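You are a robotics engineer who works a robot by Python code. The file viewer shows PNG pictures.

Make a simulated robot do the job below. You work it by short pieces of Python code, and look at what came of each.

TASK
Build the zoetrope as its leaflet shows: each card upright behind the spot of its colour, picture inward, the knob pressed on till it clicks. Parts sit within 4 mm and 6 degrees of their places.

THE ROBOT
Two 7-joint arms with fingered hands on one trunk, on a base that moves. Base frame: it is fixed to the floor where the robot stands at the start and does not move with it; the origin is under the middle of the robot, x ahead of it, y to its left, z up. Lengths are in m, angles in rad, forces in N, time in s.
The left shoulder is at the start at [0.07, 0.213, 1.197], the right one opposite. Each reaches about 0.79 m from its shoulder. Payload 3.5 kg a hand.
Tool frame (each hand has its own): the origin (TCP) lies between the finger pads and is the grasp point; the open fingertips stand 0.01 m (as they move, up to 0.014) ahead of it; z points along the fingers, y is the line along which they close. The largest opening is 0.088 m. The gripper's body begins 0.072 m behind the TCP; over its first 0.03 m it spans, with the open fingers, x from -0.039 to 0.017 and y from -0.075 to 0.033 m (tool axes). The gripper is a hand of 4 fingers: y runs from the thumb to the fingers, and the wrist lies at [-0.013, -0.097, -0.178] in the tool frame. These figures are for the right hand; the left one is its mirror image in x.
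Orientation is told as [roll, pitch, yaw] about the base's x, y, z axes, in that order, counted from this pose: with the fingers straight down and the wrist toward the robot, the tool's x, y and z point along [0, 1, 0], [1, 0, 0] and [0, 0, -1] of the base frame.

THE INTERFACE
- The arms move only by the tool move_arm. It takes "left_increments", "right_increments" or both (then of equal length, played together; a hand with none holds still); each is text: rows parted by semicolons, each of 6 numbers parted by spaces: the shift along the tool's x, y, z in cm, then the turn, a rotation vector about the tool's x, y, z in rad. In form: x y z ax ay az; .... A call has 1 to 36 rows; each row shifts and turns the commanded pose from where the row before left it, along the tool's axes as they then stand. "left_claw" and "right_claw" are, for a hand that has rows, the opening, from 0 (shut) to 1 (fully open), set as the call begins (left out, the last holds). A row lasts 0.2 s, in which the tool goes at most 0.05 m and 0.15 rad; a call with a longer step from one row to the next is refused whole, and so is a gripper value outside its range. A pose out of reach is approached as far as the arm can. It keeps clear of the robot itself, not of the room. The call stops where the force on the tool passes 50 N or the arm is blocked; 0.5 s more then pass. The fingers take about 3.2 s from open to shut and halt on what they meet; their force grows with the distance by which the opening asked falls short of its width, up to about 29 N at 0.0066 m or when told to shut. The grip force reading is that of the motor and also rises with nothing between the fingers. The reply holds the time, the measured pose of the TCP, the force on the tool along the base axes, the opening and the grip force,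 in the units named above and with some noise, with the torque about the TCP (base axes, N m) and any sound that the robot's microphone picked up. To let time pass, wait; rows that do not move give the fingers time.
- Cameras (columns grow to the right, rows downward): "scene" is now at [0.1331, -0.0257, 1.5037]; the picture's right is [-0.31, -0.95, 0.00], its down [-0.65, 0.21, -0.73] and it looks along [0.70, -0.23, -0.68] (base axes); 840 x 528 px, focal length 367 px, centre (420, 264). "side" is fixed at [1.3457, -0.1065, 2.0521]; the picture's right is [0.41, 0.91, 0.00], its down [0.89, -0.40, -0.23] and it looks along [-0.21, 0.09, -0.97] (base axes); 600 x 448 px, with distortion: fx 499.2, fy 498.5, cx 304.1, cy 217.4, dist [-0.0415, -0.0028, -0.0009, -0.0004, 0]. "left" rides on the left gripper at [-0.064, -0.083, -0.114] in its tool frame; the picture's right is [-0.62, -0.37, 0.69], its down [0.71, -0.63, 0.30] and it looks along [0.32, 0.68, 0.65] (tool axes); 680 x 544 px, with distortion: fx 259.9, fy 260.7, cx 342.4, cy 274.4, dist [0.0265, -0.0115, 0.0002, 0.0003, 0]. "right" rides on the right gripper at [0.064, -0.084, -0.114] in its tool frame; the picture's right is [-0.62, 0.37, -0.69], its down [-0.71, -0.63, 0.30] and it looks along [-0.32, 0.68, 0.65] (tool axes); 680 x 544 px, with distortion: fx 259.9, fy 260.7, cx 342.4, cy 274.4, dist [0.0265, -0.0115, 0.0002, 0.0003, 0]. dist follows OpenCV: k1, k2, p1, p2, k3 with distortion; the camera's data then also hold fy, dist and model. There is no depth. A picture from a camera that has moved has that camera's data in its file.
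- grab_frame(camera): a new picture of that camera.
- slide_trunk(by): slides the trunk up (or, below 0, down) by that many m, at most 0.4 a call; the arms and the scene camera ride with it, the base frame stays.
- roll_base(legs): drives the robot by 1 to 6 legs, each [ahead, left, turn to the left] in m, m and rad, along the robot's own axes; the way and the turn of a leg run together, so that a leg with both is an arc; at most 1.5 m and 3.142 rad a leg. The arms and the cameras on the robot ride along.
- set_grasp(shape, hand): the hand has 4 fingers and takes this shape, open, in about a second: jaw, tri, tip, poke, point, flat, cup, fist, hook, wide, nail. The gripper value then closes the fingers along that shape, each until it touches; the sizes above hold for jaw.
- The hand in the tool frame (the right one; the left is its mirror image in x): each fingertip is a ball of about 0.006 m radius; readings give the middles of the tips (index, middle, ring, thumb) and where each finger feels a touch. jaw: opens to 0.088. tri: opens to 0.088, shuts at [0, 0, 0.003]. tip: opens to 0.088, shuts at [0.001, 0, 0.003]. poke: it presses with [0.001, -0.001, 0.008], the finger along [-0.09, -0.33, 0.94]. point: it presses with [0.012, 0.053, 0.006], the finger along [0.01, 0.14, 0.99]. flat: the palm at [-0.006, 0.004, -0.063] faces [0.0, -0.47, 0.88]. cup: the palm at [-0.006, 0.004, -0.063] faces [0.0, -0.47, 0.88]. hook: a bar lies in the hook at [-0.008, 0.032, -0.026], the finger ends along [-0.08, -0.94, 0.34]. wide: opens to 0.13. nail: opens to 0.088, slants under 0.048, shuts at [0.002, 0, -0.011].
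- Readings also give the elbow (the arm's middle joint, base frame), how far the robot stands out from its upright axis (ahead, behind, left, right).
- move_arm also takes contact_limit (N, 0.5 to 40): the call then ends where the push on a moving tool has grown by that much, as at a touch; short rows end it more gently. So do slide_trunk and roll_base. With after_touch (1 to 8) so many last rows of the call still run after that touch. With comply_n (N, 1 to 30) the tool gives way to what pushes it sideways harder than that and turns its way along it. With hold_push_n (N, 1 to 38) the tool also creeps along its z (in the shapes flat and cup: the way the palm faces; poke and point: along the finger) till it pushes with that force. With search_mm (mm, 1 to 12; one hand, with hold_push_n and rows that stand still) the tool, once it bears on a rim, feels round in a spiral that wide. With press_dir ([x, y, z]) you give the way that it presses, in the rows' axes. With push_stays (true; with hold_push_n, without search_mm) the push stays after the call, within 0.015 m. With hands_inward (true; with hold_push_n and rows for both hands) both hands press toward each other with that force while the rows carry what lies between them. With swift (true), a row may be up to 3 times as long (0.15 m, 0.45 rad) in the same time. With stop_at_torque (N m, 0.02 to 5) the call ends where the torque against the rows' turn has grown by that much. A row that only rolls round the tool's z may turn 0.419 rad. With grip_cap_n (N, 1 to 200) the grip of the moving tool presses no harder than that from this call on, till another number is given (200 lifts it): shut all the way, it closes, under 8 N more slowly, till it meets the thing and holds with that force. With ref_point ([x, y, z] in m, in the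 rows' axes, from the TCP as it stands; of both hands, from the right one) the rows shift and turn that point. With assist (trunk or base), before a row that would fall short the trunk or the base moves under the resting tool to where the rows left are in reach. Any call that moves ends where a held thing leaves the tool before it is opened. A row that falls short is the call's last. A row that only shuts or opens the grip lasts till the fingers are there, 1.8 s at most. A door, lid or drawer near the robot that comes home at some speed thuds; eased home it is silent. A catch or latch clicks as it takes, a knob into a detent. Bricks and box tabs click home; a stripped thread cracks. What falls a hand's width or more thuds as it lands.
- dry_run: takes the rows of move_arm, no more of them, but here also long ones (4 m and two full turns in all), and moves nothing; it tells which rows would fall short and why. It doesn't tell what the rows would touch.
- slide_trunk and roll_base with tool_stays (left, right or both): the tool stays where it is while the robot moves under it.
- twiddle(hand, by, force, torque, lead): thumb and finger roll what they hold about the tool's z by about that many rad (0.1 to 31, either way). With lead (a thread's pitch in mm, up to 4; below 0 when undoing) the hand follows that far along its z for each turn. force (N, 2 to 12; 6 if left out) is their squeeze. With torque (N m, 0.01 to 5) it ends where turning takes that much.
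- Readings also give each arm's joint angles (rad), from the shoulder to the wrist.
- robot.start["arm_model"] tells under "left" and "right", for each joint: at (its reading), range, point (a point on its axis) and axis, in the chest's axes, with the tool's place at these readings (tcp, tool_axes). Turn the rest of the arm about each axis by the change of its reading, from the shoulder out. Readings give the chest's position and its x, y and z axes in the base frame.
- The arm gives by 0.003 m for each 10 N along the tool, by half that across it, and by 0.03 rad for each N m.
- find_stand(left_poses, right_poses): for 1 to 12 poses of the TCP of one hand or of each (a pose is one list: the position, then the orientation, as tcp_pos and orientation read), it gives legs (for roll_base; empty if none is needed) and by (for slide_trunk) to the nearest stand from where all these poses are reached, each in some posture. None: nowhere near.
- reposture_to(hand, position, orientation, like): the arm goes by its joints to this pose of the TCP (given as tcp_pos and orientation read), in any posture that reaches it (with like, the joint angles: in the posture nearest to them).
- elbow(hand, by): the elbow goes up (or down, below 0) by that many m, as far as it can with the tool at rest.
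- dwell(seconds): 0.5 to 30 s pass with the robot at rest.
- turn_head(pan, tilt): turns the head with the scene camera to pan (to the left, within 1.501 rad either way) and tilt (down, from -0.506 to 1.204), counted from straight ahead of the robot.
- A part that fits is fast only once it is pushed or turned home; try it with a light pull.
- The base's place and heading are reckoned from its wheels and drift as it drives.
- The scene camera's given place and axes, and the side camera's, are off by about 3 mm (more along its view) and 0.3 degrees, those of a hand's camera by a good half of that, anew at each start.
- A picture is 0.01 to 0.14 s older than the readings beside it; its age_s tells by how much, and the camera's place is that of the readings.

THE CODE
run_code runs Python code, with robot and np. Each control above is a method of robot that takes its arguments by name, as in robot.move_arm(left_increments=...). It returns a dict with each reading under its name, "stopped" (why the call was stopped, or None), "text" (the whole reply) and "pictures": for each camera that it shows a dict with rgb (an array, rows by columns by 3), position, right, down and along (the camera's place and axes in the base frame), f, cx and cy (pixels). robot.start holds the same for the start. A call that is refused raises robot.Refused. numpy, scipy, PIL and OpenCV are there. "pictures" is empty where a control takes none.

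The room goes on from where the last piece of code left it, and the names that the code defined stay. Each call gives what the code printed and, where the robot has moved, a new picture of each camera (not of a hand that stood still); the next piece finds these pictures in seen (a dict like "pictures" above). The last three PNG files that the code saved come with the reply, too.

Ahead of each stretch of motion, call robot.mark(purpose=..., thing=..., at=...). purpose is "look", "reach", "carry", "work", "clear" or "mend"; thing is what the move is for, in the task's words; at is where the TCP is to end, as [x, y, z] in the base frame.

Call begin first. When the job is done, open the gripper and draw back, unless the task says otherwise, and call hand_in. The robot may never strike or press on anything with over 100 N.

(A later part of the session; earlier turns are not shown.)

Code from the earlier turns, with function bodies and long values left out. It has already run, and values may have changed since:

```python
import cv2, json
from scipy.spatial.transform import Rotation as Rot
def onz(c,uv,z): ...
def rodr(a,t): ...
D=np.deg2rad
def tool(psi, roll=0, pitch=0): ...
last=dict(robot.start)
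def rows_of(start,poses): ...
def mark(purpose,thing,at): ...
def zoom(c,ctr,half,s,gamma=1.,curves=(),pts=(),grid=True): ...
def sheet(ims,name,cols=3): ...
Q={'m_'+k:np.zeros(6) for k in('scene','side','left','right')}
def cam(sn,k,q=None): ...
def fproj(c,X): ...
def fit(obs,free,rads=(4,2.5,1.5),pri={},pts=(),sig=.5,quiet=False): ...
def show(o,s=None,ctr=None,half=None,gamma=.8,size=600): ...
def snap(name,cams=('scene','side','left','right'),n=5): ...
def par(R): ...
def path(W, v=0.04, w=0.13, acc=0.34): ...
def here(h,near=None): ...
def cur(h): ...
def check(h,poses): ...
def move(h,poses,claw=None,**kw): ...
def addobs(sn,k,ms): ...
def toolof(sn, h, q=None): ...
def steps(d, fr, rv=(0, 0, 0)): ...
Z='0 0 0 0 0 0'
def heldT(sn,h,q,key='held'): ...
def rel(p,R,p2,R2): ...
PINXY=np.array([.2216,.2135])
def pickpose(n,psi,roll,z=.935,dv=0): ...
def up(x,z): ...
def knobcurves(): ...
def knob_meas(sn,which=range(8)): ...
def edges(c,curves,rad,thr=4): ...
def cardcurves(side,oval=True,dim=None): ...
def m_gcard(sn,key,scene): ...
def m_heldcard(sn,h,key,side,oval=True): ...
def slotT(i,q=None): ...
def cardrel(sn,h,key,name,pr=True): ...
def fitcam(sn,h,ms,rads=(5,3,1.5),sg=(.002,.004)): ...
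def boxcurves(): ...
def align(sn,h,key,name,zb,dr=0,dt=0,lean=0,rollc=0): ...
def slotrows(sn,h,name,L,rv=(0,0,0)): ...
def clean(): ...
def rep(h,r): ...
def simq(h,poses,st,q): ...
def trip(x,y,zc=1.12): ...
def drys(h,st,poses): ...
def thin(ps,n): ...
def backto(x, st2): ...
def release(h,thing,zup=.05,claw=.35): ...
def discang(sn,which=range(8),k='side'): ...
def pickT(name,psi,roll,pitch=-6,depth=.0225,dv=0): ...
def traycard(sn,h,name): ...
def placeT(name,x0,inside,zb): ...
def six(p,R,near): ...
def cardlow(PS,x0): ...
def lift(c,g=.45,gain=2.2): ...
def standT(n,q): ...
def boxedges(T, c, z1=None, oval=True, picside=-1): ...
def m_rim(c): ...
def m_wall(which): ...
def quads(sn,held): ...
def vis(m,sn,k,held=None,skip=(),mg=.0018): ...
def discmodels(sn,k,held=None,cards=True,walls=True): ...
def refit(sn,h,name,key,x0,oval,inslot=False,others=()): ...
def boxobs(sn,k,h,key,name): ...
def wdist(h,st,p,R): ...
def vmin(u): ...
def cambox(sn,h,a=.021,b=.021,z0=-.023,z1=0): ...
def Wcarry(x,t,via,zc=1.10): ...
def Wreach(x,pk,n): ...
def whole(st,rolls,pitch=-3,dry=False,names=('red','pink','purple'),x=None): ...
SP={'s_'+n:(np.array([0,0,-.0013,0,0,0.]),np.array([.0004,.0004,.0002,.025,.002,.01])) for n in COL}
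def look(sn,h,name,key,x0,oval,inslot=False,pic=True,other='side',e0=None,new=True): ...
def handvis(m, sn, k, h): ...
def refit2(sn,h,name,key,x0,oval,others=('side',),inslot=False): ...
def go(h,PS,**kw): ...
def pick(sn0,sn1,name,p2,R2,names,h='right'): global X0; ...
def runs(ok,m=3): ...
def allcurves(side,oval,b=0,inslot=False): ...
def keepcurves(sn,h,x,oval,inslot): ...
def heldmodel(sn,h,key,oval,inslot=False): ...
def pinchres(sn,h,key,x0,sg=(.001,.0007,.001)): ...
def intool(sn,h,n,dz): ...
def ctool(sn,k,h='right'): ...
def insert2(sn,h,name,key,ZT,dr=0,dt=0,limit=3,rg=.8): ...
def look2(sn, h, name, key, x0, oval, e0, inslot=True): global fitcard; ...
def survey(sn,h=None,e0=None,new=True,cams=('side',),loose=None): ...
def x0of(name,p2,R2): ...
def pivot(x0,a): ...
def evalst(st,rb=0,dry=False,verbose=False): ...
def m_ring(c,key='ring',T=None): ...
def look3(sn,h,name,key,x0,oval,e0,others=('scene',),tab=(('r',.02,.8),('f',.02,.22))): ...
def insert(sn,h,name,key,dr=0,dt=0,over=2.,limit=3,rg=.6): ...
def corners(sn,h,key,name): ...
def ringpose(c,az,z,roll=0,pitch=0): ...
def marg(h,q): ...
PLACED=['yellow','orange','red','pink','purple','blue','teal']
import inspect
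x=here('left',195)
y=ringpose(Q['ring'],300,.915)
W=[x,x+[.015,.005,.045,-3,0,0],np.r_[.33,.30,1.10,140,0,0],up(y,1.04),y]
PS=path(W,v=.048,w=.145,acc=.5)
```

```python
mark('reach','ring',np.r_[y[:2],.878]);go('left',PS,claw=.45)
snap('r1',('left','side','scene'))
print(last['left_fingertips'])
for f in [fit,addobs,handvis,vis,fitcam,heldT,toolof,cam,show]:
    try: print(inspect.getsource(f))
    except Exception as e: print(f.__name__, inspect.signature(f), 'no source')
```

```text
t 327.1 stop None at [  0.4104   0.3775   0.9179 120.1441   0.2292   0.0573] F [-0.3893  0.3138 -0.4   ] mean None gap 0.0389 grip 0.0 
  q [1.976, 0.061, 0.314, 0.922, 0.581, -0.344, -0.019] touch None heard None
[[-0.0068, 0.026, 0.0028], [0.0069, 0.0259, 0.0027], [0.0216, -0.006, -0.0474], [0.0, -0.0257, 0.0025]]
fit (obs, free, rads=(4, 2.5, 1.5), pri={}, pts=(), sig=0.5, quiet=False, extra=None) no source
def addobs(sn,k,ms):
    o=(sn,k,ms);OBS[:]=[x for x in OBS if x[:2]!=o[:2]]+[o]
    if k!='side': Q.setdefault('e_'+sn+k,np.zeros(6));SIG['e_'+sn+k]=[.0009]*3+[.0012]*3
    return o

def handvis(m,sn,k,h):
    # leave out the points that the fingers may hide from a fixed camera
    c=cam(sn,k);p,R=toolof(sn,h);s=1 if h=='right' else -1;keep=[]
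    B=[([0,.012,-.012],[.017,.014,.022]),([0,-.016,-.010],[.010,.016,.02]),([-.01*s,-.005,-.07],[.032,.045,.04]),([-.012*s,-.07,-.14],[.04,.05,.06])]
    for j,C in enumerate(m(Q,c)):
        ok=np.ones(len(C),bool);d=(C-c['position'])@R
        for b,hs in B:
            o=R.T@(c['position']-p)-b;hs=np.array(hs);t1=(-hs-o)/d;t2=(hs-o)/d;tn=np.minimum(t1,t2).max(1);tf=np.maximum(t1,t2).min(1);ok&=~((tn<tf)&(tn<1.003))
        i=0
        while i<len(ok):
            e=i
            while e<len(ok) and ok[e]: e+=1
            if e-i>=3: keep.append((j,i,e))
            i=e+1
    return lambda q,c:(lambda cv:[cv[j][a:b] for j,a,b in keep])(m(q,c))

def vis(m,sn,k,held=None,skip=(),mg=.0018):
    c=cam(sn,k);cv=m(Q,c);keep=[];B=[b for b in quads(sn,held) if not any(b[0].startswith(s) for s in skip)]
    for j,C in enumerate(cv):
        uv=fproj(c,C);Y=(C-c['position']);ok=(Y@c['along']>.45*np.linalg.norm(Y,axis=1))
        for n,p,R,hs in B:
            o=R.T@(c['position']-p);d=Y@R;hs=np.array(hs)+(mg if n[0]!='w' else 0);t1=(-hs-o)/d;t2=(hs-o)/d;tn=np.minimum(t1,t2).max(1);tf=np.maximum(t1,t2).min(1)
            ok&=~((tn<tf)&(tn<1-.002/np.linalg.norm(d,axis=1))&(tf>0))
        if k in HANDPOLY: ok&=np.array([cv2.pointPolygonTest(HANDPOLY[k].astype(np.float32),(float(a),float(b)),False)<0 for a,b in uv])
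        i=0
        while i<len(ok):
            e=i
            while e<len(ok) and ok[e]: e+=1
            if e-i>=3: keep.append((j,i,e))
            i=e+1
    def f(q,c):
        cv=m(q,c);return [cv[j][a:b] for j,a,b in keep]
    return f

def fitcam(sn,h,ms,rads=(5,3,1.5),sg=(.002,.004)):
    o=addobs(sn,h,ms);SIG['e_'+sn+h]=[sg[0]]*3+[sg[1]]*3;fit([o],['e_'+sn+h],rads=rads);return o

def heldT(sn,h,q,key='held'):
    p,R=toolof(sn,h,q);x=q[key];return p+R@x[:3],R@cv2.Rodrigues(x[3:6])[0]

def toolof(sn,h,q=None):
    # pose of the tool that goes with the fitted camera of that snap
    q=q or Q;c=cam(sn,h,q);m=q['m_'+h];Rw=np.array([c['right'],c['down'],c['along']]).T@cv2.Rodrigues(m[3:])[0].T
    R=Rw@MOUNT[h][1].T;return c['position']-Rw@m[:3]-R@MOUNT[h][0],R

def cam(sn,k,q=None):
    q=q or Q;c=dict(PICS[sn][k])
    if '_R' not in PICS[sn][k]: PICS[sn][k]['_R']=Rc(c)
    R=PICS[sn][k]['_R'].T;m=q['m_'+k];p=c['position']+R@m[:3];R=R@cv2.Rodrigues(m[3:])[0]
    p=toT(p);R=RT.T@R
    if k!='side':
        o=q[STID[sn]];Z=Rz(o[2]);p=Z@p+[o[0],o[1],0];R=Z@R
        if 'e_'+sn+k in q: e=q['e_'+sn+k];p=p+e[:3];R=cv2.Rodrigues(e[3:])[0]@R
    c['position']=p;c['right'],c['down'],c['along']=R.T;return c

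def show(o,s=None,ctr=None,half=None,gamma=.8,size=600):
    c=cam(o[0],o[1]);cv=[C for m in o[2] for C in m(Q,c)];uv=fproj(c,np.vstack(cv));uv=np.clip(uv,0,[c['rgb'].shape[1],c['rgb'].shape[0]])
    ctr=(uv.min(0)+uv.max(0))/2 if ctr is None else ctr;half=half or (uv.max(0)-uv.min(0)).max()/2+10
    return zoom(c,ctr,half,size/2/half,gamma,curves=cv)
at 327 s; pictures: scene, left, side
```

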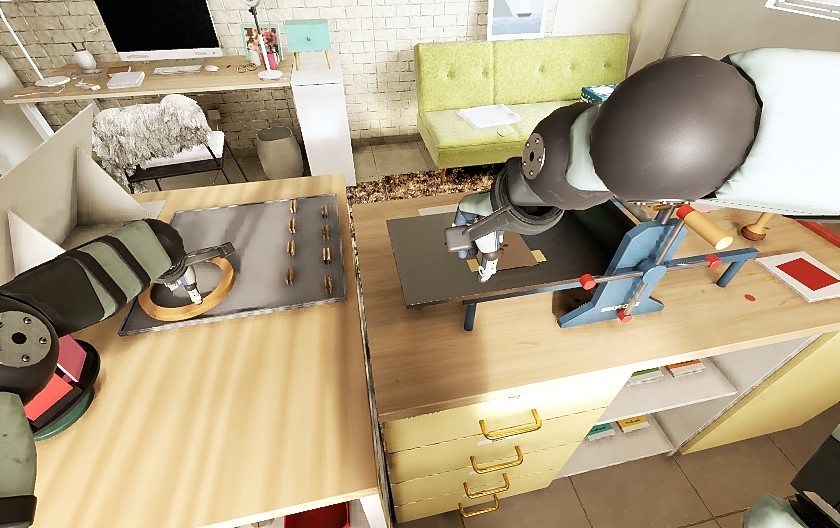

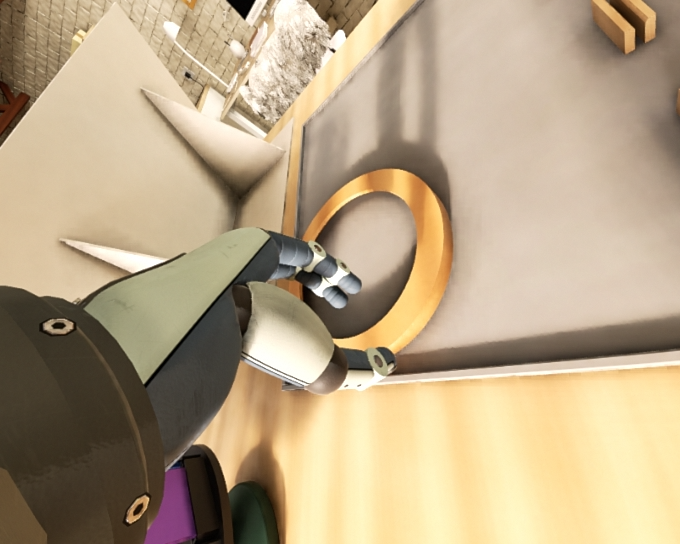

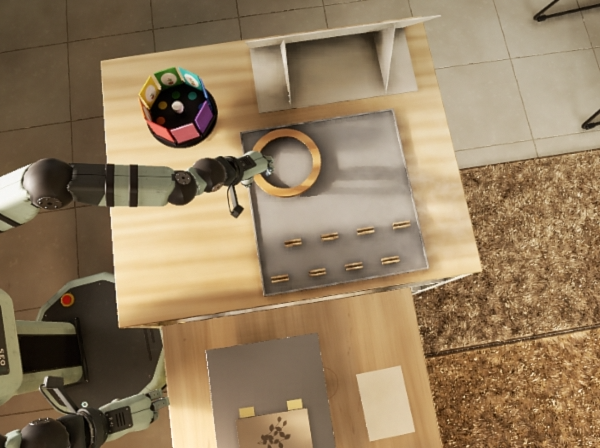

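```python
print({k:Q[k] for k in Q if 'tray' in k or 'ring' in k})
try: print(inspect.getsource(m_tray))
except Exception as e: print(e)
def polyvis(m,sn,k,polys):
    c=cam(sn,k);keep=[]
    for j,C in enumerate(m(Q,c)):
        uv=fproj(c,C);ok=(uv[:,0]>4)&(uv[:,0]<c['rgb'].shape[1]-5)&(uv[:,1]>4)&(uv[:,1]<c['rgb'].shape[0]-5)
        for P in polys: ok&=np.array([cv2.pointPolygonTest(np.array(P,np.float32),(float(a),float(b)),False)<0 for a,b in uv])
        i=0
        while i<len(ok):
            e=i
            while e<len(ok) and ok[e]: e+=1
            if e-i>=3: keep.append((j,i,e))
            i=e+1
    return lambda q,c:(lambda cv:[cv[j][a:b] for j,a,b in keep])(m(q,c))
HP1=[[0,280],[230,222],[310,234],[368,280],[345,312],[335,335],[395,340],[402,375],[330,400],[150,544],[0,544]]
c=cam('r1','left');o=(('r1','left',[polyvis(m_ring(c),'r1','left',[HP1])]))
sheet([show(o,gamma=.9,size=900),zoom(c,(375,280),130,900/260,1.0)],'a.png',2)
```

```text
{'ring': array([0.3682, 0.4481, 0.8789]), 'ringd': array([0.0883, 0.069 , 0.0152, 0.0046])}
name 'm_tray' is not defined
at 327 s; pictures: a.png
```

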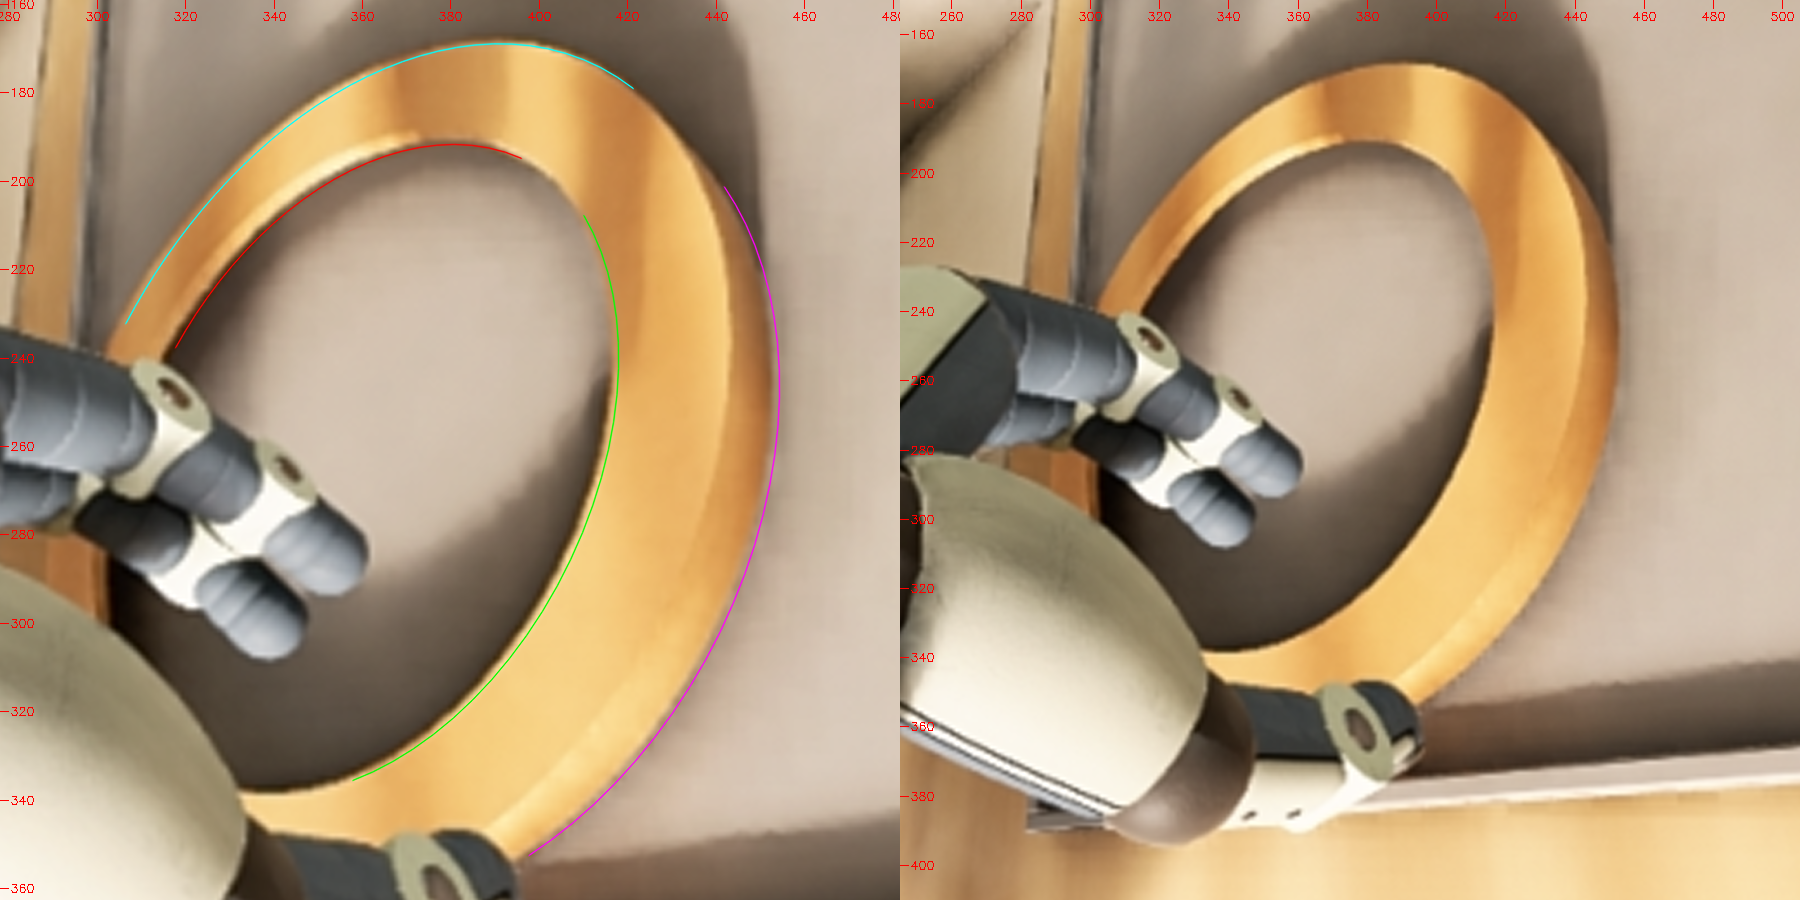

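```python
oc=fitcam('r1','left',o[2],rads=(3,2,1.5),sg=(.002,.002))
pt,Rt=toolof('r1','left');print('tool',pt,par(Rt),'r',np.hypot(*(pt-Q['ring'])[:2]))
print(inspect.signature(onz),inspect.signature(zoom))
c=cam('r1','left');cs=cam('r1','side');ce=cam('r1','scene')
sheet([zoom(c,(520,365),40,9,1.0),zoom(cs,(258,250),30,12,1.0),zoom(ce,(280,305),30,12,1.0),zoom(c,(300,385),30,12,1.0)],'a.png',2)
```

```text
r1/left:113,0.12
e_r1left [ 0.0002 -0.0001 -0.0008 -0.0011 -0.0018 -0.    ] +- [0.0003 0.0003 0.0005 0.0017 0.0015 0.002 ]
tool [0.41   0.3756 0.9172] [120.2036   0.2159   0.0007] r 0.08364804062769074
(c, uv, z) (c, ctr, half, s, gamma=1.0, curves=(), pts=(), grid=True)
at 327 s; pictures: a.png
```

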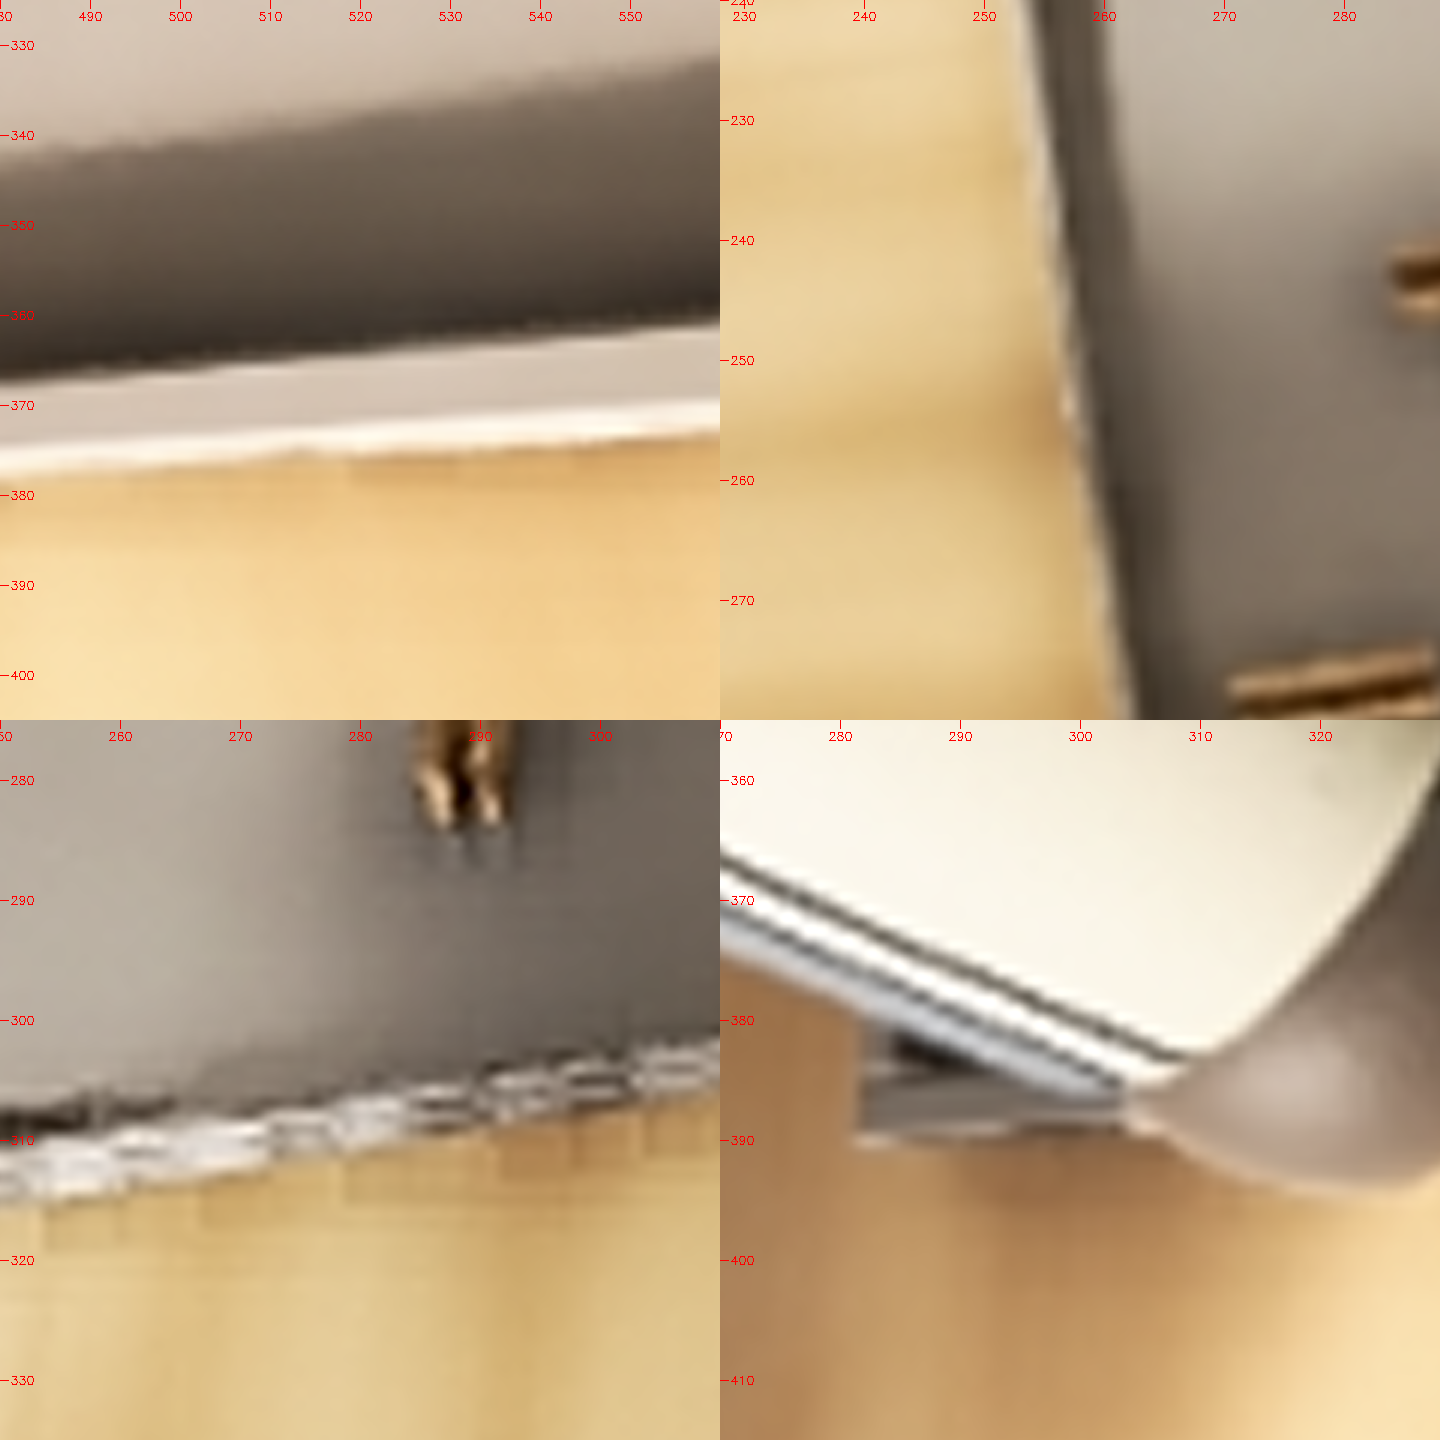

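```python
print('base',[onz(c,uv,.8595) for uv in[(480,377.8),(560,373.0),(282,390.5)]])
for z in(.868,.870,.872,.874,.876):
    print(z,'outer top',[onz(c,uv,z)[:2] for uv in[(480,374.6),(560,369.0)]],'inner top',[onz(c,uv,z)[:2] for uv in[(480,367.3),(560,360.9)]])
print(c['position'])
print(np.array(last['left_tcp_pos']),cur('left'),Q['e_r1left'])
```

```text
base [array([0.4523, 0.3468, 0.8595]), array([0.4889, 0.3473, 0.8595]), array([0.2553, 0.3443, 0.8595])]
0.868 outer top [array([0.4554, 0.3479]), array([0.4903, 0.3485])] inner top [array([0.4563, 0.3516]), array([0.4913, 0.3519])]
0.87 outer top [array([0.4561, 0.3478]), array([0.4905, 0.3483])] inner top [array([0.4569, 0.3514]), array([0.4915, 0.3517])]
0.872 outer top [array([0.4567, 0.3476]), array([0.4908, 0.3482])] inner top [array([0.4575, 0.3512]), array([0.4917, 0.3516])]
0.874 outer top [array([0.4574, 0.3475]), array([0.491, 0.348])] inner top [array([0.4582, 0.351 ]), array([0.4919, 0.3514])]
0.876 outer top [array([0.458 , 0.3474]), array([0.4912, 0.3479])] inner top [array([0.4588, 0.3509]), array([0.4921, 0.3512])]
[0.5076 0.337  1.0295]
[ 0.9724 -0.0421  0.9179] (array([0.4104, 0.3775, 0.9179]), array([[-0.8648, -0.5022, -0.003 ],
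       [-0.5022,  0.8648, -0.0029],
       [ 0.004 , -0.001 , -1.    ]])) [ 0.0002 -0.0001 -0.0008 -0.0011 -0.0018 -0.    ]
at 327 s; pictures: none, as the robot has not moved
```

```python
g=ringpose(Q['ring'],300,.8784);d,rv=rel(pt,Rt,g[:3],tool(*g[3:]));print(d,rv)
dz=Rt.T@[0,0,g[2]-pt[2]];dl=d-dz
L=[(dl*a+dz*b,Rot.from_rotvec(rv*a).as_matrix()) for a,b in((.5,.2),(.9,.55),(1,.85),(1,1),(1,1))]
go('left',rows_of((np.zeros(3),np.eye(3)),L),claw=.37)
snap('r2',('left','side','scene'))
HP2=[[0,280],[230,222],[310,234],[372,284],[348,316],[335,330],[392,334],[400,372],[330,400],[150,544],[0,544]]
c=cam('r2','left');oc=fitcam('r2','left',[polyvis(m_ring(c),'r2','left',[HP2])],rads=(3,2,1.5),sg=(.002,.002))
pt,Rt=toolof('r2','left');print('tool',pt,par(Rt),'r',np.hypot(*(pt-Q['ring'])[:2]),'ring in tool',Rt.T@(Q['ring']-pt));print(last['left_fingertips'])
sheet([show(oc,gamma=.9,size=800),zoom(cam('r2','scene'),(200,305),35,800/70,1.0)],'a.png',2)
```

```text
[-0.0002  0.0049  0.0388] [-0.     -0.0038  0.0036]
t 328.2 stop None at [  0.4082   0.3827   0.8769 120.202   -0.3438   0.0573] F [-0.3416  0.5322  0.6   ] mean None gap 0.0325 grip 0.1 
  q [1.869, 0.059, 0.305, 0.852, 0.538, -0.312, -0.005] touch None heard None
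r2/left:101,0.16
e_r2left [ 0.0002 -0.     -0.0003 -0.0016 -0.0017 -0.    ] +- [0.0003 0.0004 0.0004 0.0016 0.0014 0.002 ]
tool [0.4071 0.3804 0.876 ] [120.0862  -0.516    0.1821] r 0.07807480674351099 ring in tool [-0.0002  0.0781 -0.0031]
[[-0.007, 0.0211, 0.0024], [0.0071, 0.0218, 0.0033], [0.0216, -0.006, -0.0474], [-0.0007, -0.023, 0.0021]]
at 328 s; pictures: scene, left, side, a.png
```

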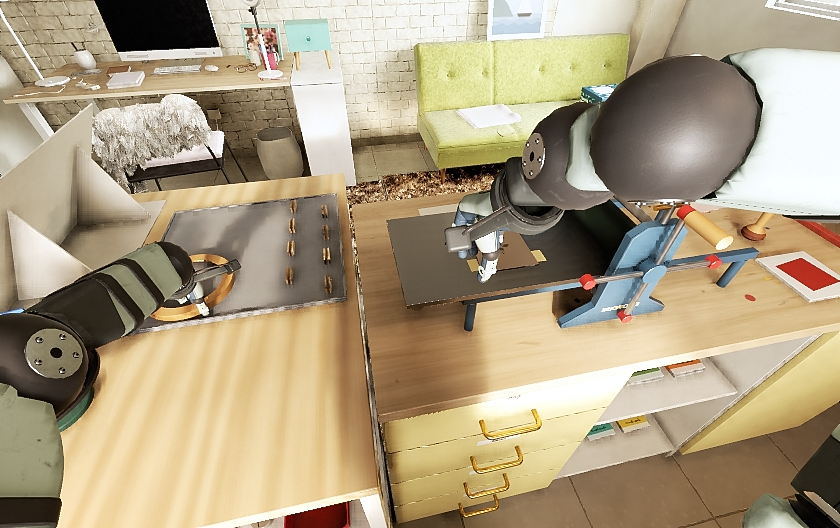

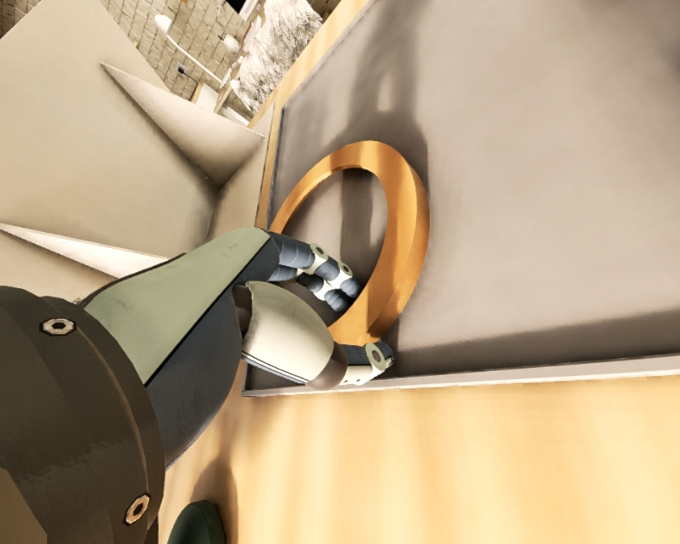

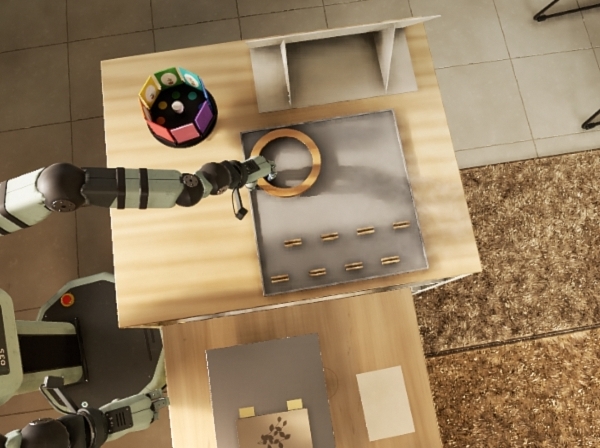

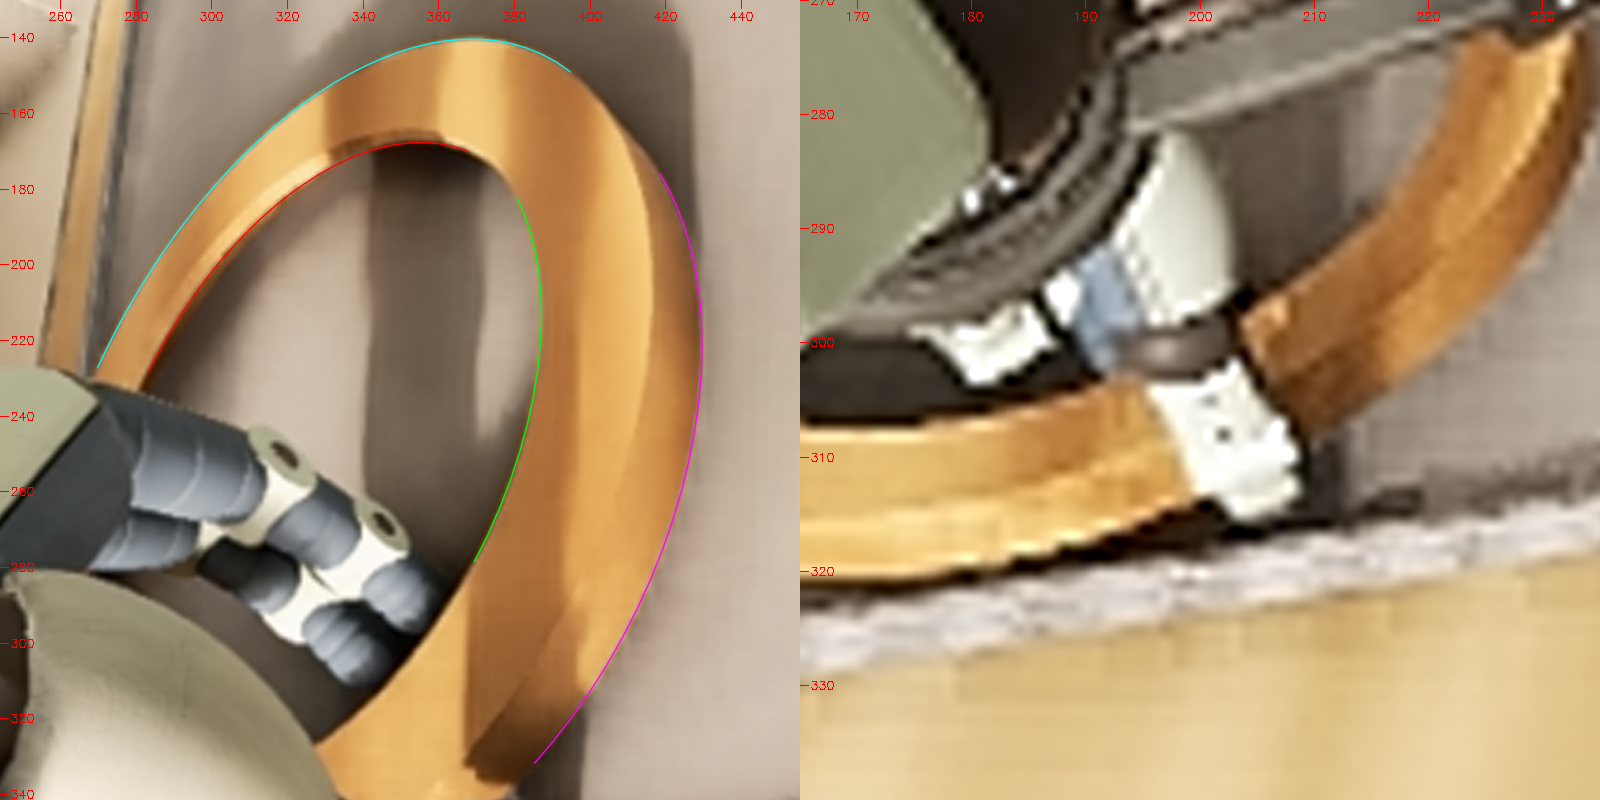

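```python
move('left','0 0 -0.17 0 0.006 0; '+'; '.join([Z]*4),claw=0,grip_cap_n=18)
snap('r3',('left','side','scene'))
print(last['left_fingertips'])
FLIP=np.diag([1.,-1,-1])
def ringT(sn,key='x_r'):
    def T(q):
        p,R=heldT(sn,'left',q,key);return p,R@FLIP
    return T
Q['x_r']=np.array([-.0002,.0775,-.0014,0,0,0.])
HP3=[[0,280],[230,222],[310,234],[372,284],[348,316],[335,330],[392,330],[400,372],[330,400],[150,544],[0,544]]
def fitring(sn,rads=(5,3,1.5),key='x_r',quiet=False):
    c=cam(sn,'left');o=(sn,'left',[polyvis(m_ring(c,T=ringT(sn,key)),sn,'left',[HP3])])
    fit([o],[key],rads=rads,pri={key:(Q[key].copy()*[1,1,1,1,1,0],np.array([.005,.005,.005,.1,.1,.001]))},quiet=quiet)
    p,R=ringT(sn,key)(Q);print('ring centre',p,'normal',R[:,2]);return o
o=fitring('r3')
sheet([show(o,gamma=.9,size=800)],'a.png',1)
```

```text
t 329.7 stop None at [  0.4079   0.3832   0.8777 120.0301   0.1146  -0.1719] F [-0.4369  0.0953  0.2   ] mean [-0.1268  0.1741 -0.25  ] gap 0.0119 grip 17.9 
  q [1.871, 0.054, 0.302, 0.848, 0.543, -0.314, -0.007] touch [[-0.008, 0.0114, -0.0127], [0.0085, 0.0048, 0.0008], None, [0.0001, -0.004, -0.0018]] heard None
[[-0.0072, 0.0052, 0.0017], [0.0082, 0.0083, 0.0013], [0.0204, -0.0064, -0.0484], [0.0003, -0.0083, 0.0013]]
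r3/left:29,0.80
x_r [ 0.001   0.069  -0.0111  0.0497  0.0408  0.    ] +- [0.0002 0.0009 0.0009 0.0063 0.0063 0.001 ]
ring centre [0.3705 0.4401 0.8884] normal [0.0122 0.0623 0.998 ]
at 330 s; pictures: scene, left, side, a.png
```

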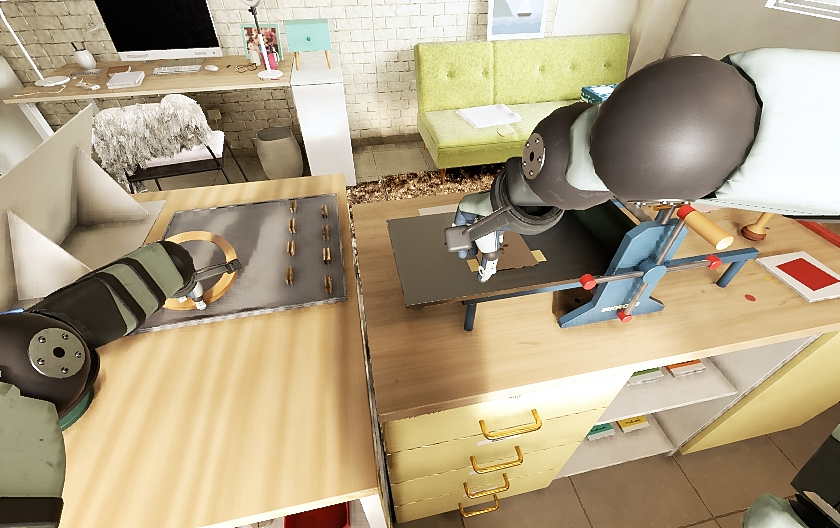

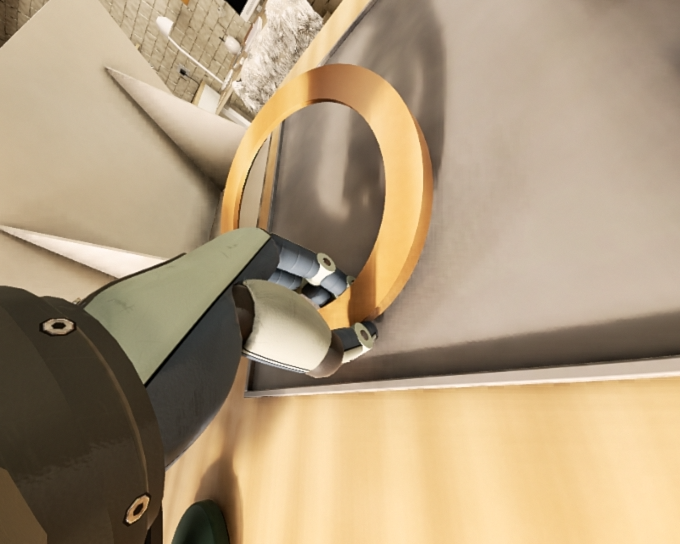

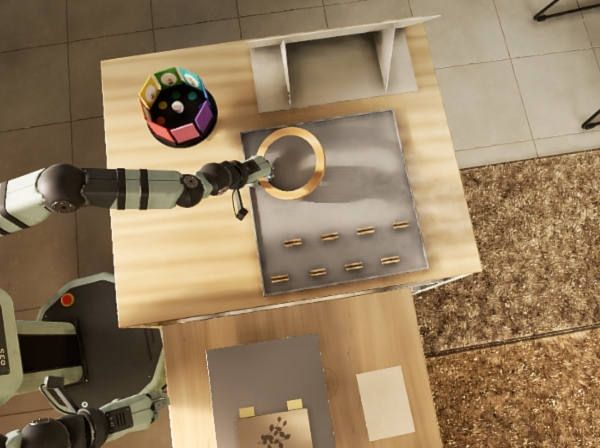

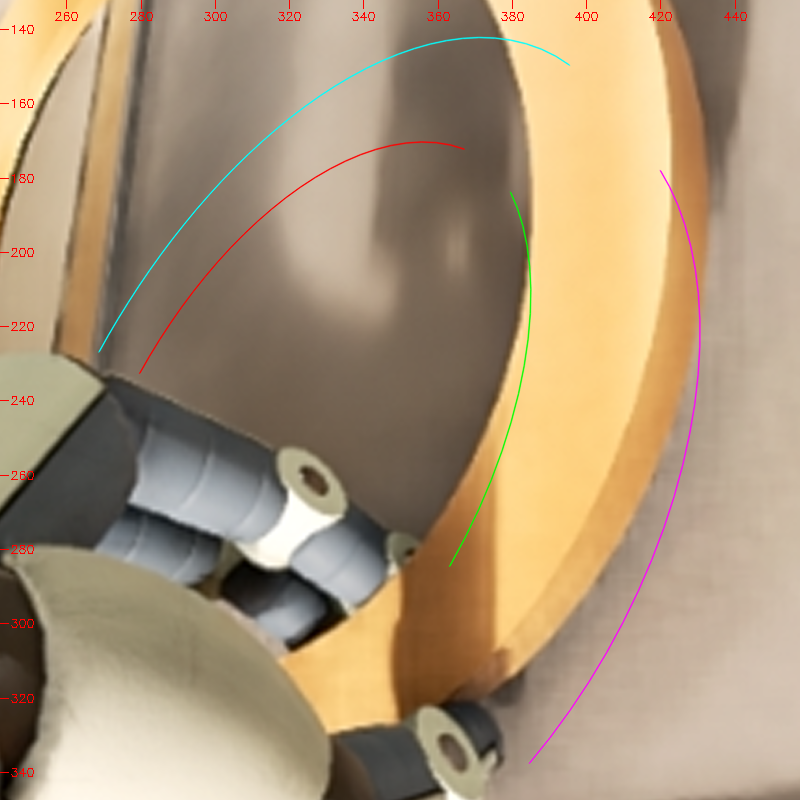

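```python
c=cam('r3','left')
from scipy.optimize import least_squares
ptsI=[(385,190),(378,245),(360,276)];ptsO=[(335,63),(270,97),(230,165),(222,215)];ptsB=[(434,185),(415,265),(385,310)];ptsF=[(325,101),(280,122),(245,185)]
def res(x):
    Q['x_r']=np.r_[x,0];p,R=ringT('r3')(Q);ro,ri,th,tf=Q['ringd'];a=np.linspace(0,2*np.pi,3000);o=[]
    for P,r,z in((ptsI,ri,0),(ptsO,ro,0),(ptsB,ro,-th),(ptsF,ri,-tf)):
        uv=fproj(c,np.c_[r*np.cos(a),r*np.sin(a),0*a+z]@R.T+p)
        o+=[np.linalg.norm(uv-u,axis=1).min() for u in P]
    return o
r=least_squares(res,[-.01,.075,-.04,-.35,0],x_scale=[.01,.01,.01,.1,.1],diff_step=1e-3);print(r.x,np.round(r.fun,1));Q['x_r']=np.r_[r.x,0]
o=fitring('r3',rads=(4,2.5,1.5))
os_=('r3','side',[m_ring(cam('r3','side'),T=ringT('r3'))]);oe=('r3','scene',[m_ring(cam('r3','scene'),T=ringT('r3'))])
sheet([show(o,gamma=.9,size=750),show(os_,gamma=.9,size=750),show(oe,gamma=.9,size=750),zoom(c,(345,305),50,7.5,.7)],'a.png',2)
p,R=ringT('r3')(Q);pt,Rt=toolof('r3','left')
for nm,L in(('tips',last['left_fingertips']),('touch',last['left_touch'])):
    for t in L:
        if t is not None:
            y_=R.T@(pt+Rt@np.array(t)-p);print(nm,'r %.4f z %.4f'%(np.hypot(*y_[:2]),y_[2]))
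a=np.linspace(0,2*np.pi,360);B=np.c_[.0883*np.cos(a),.0883*np.sin(a),0*a-.0152]@R.T+p;print('lowest',B[B[:,2].argmin()],'highest',B[B[:,2].argmax()])
```

```text
[-0.0181  0.0774 -0.0338 -0.3464 -0.0984] [1.6 1.6 0.2 0.5 1.  0.8 0.2 0.7 1.3 0.4 1.1 0.1 0.5]
r3/left:122,0.17
x_r [-0.018   0.0763 -0.0356 -0.3224 -0.0764 -0.    ] +- [0.0001 0.0002 0.0002 0.0018 0.002  0.001 ]
ring centre [0.3834 0.456  0.9129] normal [ 0.0952 -0.3126  0.9451]
tips r 0.0801 z -0.0119
tips r 0.0809 z -0.0114
tips r 0.0824 z 0.0412
tips r 0.0939 z -0.0067
touch r 0.0695 z -0.0004
touch r 0.0839 z -0.0098
touch r 0.0888 z -0.0052
lowest [0.4067 0.381  0.8696] highest [0.3579 0.5406 0.9273]
at 330 s; pictures: a.png
```

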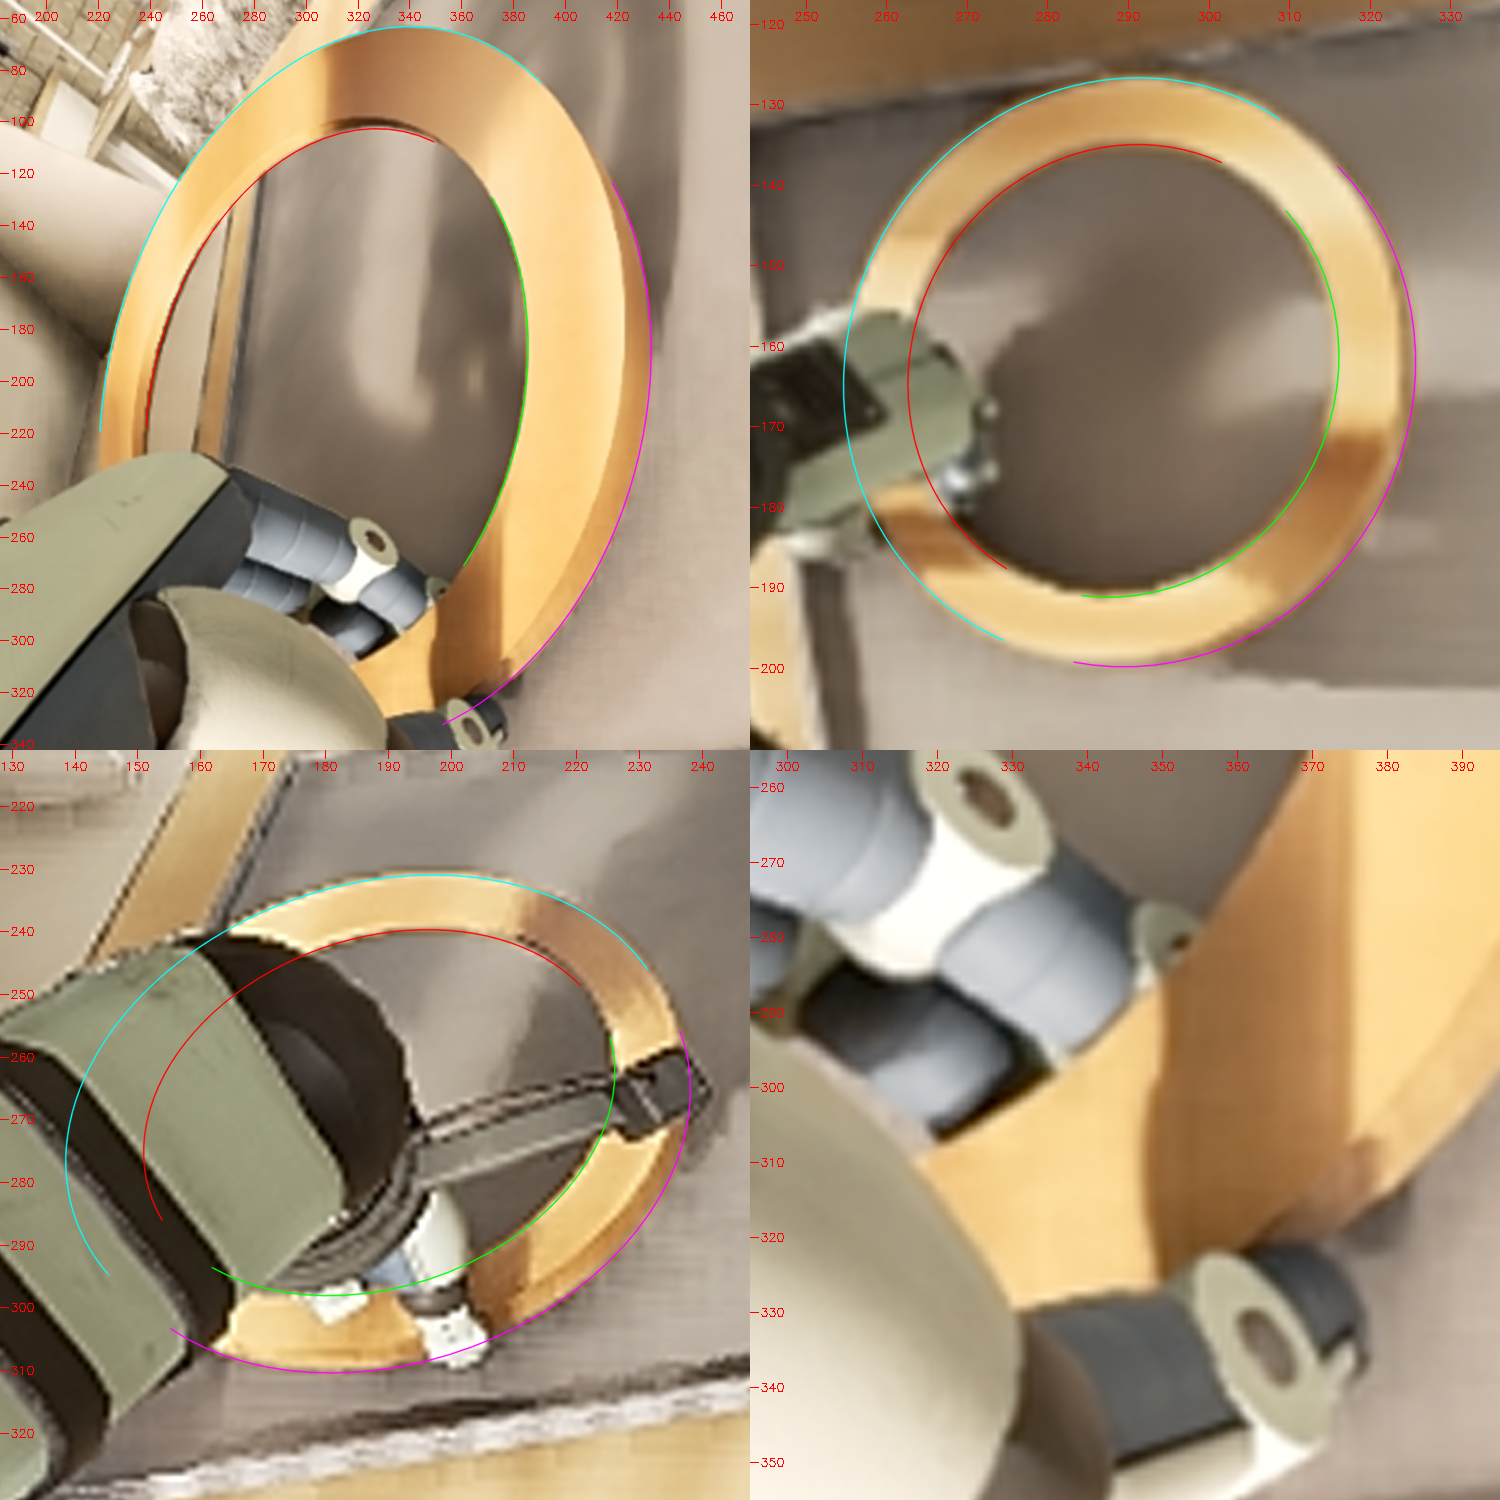

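```python
p,R=ringT('r3')(Q);pt,Rt=toolof('r3','left')
n=R[:,2];ax=np.cross(n,[0,0,1]);ang=np.arcsin(np.linalg.norm(ax));ax/=np.linalg.norm(ax)
for ex in(0,1,1.5,2):
    RL=rodr(ax,ang+D(ex));p_=pt+RL@(p-pt);B=np.c_[.0883*np.cos(a),.0883*np.sin(a),0*a-.0152]@(RL@R).T+p_
    print(ex,'centre',p_,'low',B[:,2].min(),'high',B[:,2].max(),'tips',[round((pt+RL@Rt@np.array(t))[2],4) for t in last['left_fingertips']],par(RL@Rt))
rvL=Rt.T@ax*(ang+D(1.3));print(rvL)
rw=steps(np.zeros(3),[1,2,2,1.5,.7],rvL);print(rw)
print(robot.dry_run(left_increments=rw)['text'].split('\n')[0])
```

```text
0 centre [0.3812 0.463  0.8853] low 0.8700968731533996 high 0.8700968731533996 tips [np.float64(0.8733), np.float64(0.8739), np.float64(0.9265), np.float64(0.8786)] [119.3296   4.3008  18.5048]
1 centre [0.3812 0.4631 0.8838] low 0.8670610082818189 high 0.8701430724854295 tips [np.float64(0.8732), np.float64(0.8738), np.float64(0.9264), np.float64(0.8787)] [119.2543   4.5147  19.4845]
1.5 centre [0.3812 0.4632 0.8831] low 0.865544169527787 high 0.8701669724420663 tips [np.float64(0.8732), np.float64(0.8738), np.float64(0.9263), np.float64(0.8788)] [119.2152   4.6212  19.9746]
2 centre [0.3812 0.4632 0.8823] low 0.8640282139319386 high 0.8701914035125468 tips [np.float64(0.8731), np.float64(0.8737), np.float64(0.9262), np.float64(0.8788)] [119.1753   4.7273  20.4648]
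[0.3463 0.0806 0.0005]
0.0000 0.0000 0.0000 0.04810 0.01119 0.00007; 0.0000 0.0000 0.0000 0.09619 0.02239 0.00014; 0.0000 0.0000 0.0000 0.09619 0.02239 0.00014; 0.0000 0.0000 0.0000 0.07215 0.01679 0.00010; 0.0000 0.0000 0.0000 0.03367 0.00784 0.00005
left hand would fall short: row 4 (row 4: the arm is stretched; short by 0.001 m and 0.07 rad; no clear posture reaches the last pose from here; it does with the base 0.1 m ahead and 0.0 to the left; it does with the tool turned by [0.506, 0.14, -0.035] rad about the base axes; with assist the robot looks for a place from which the rows are in reach)
at 330 s; pictures: scene, side
```

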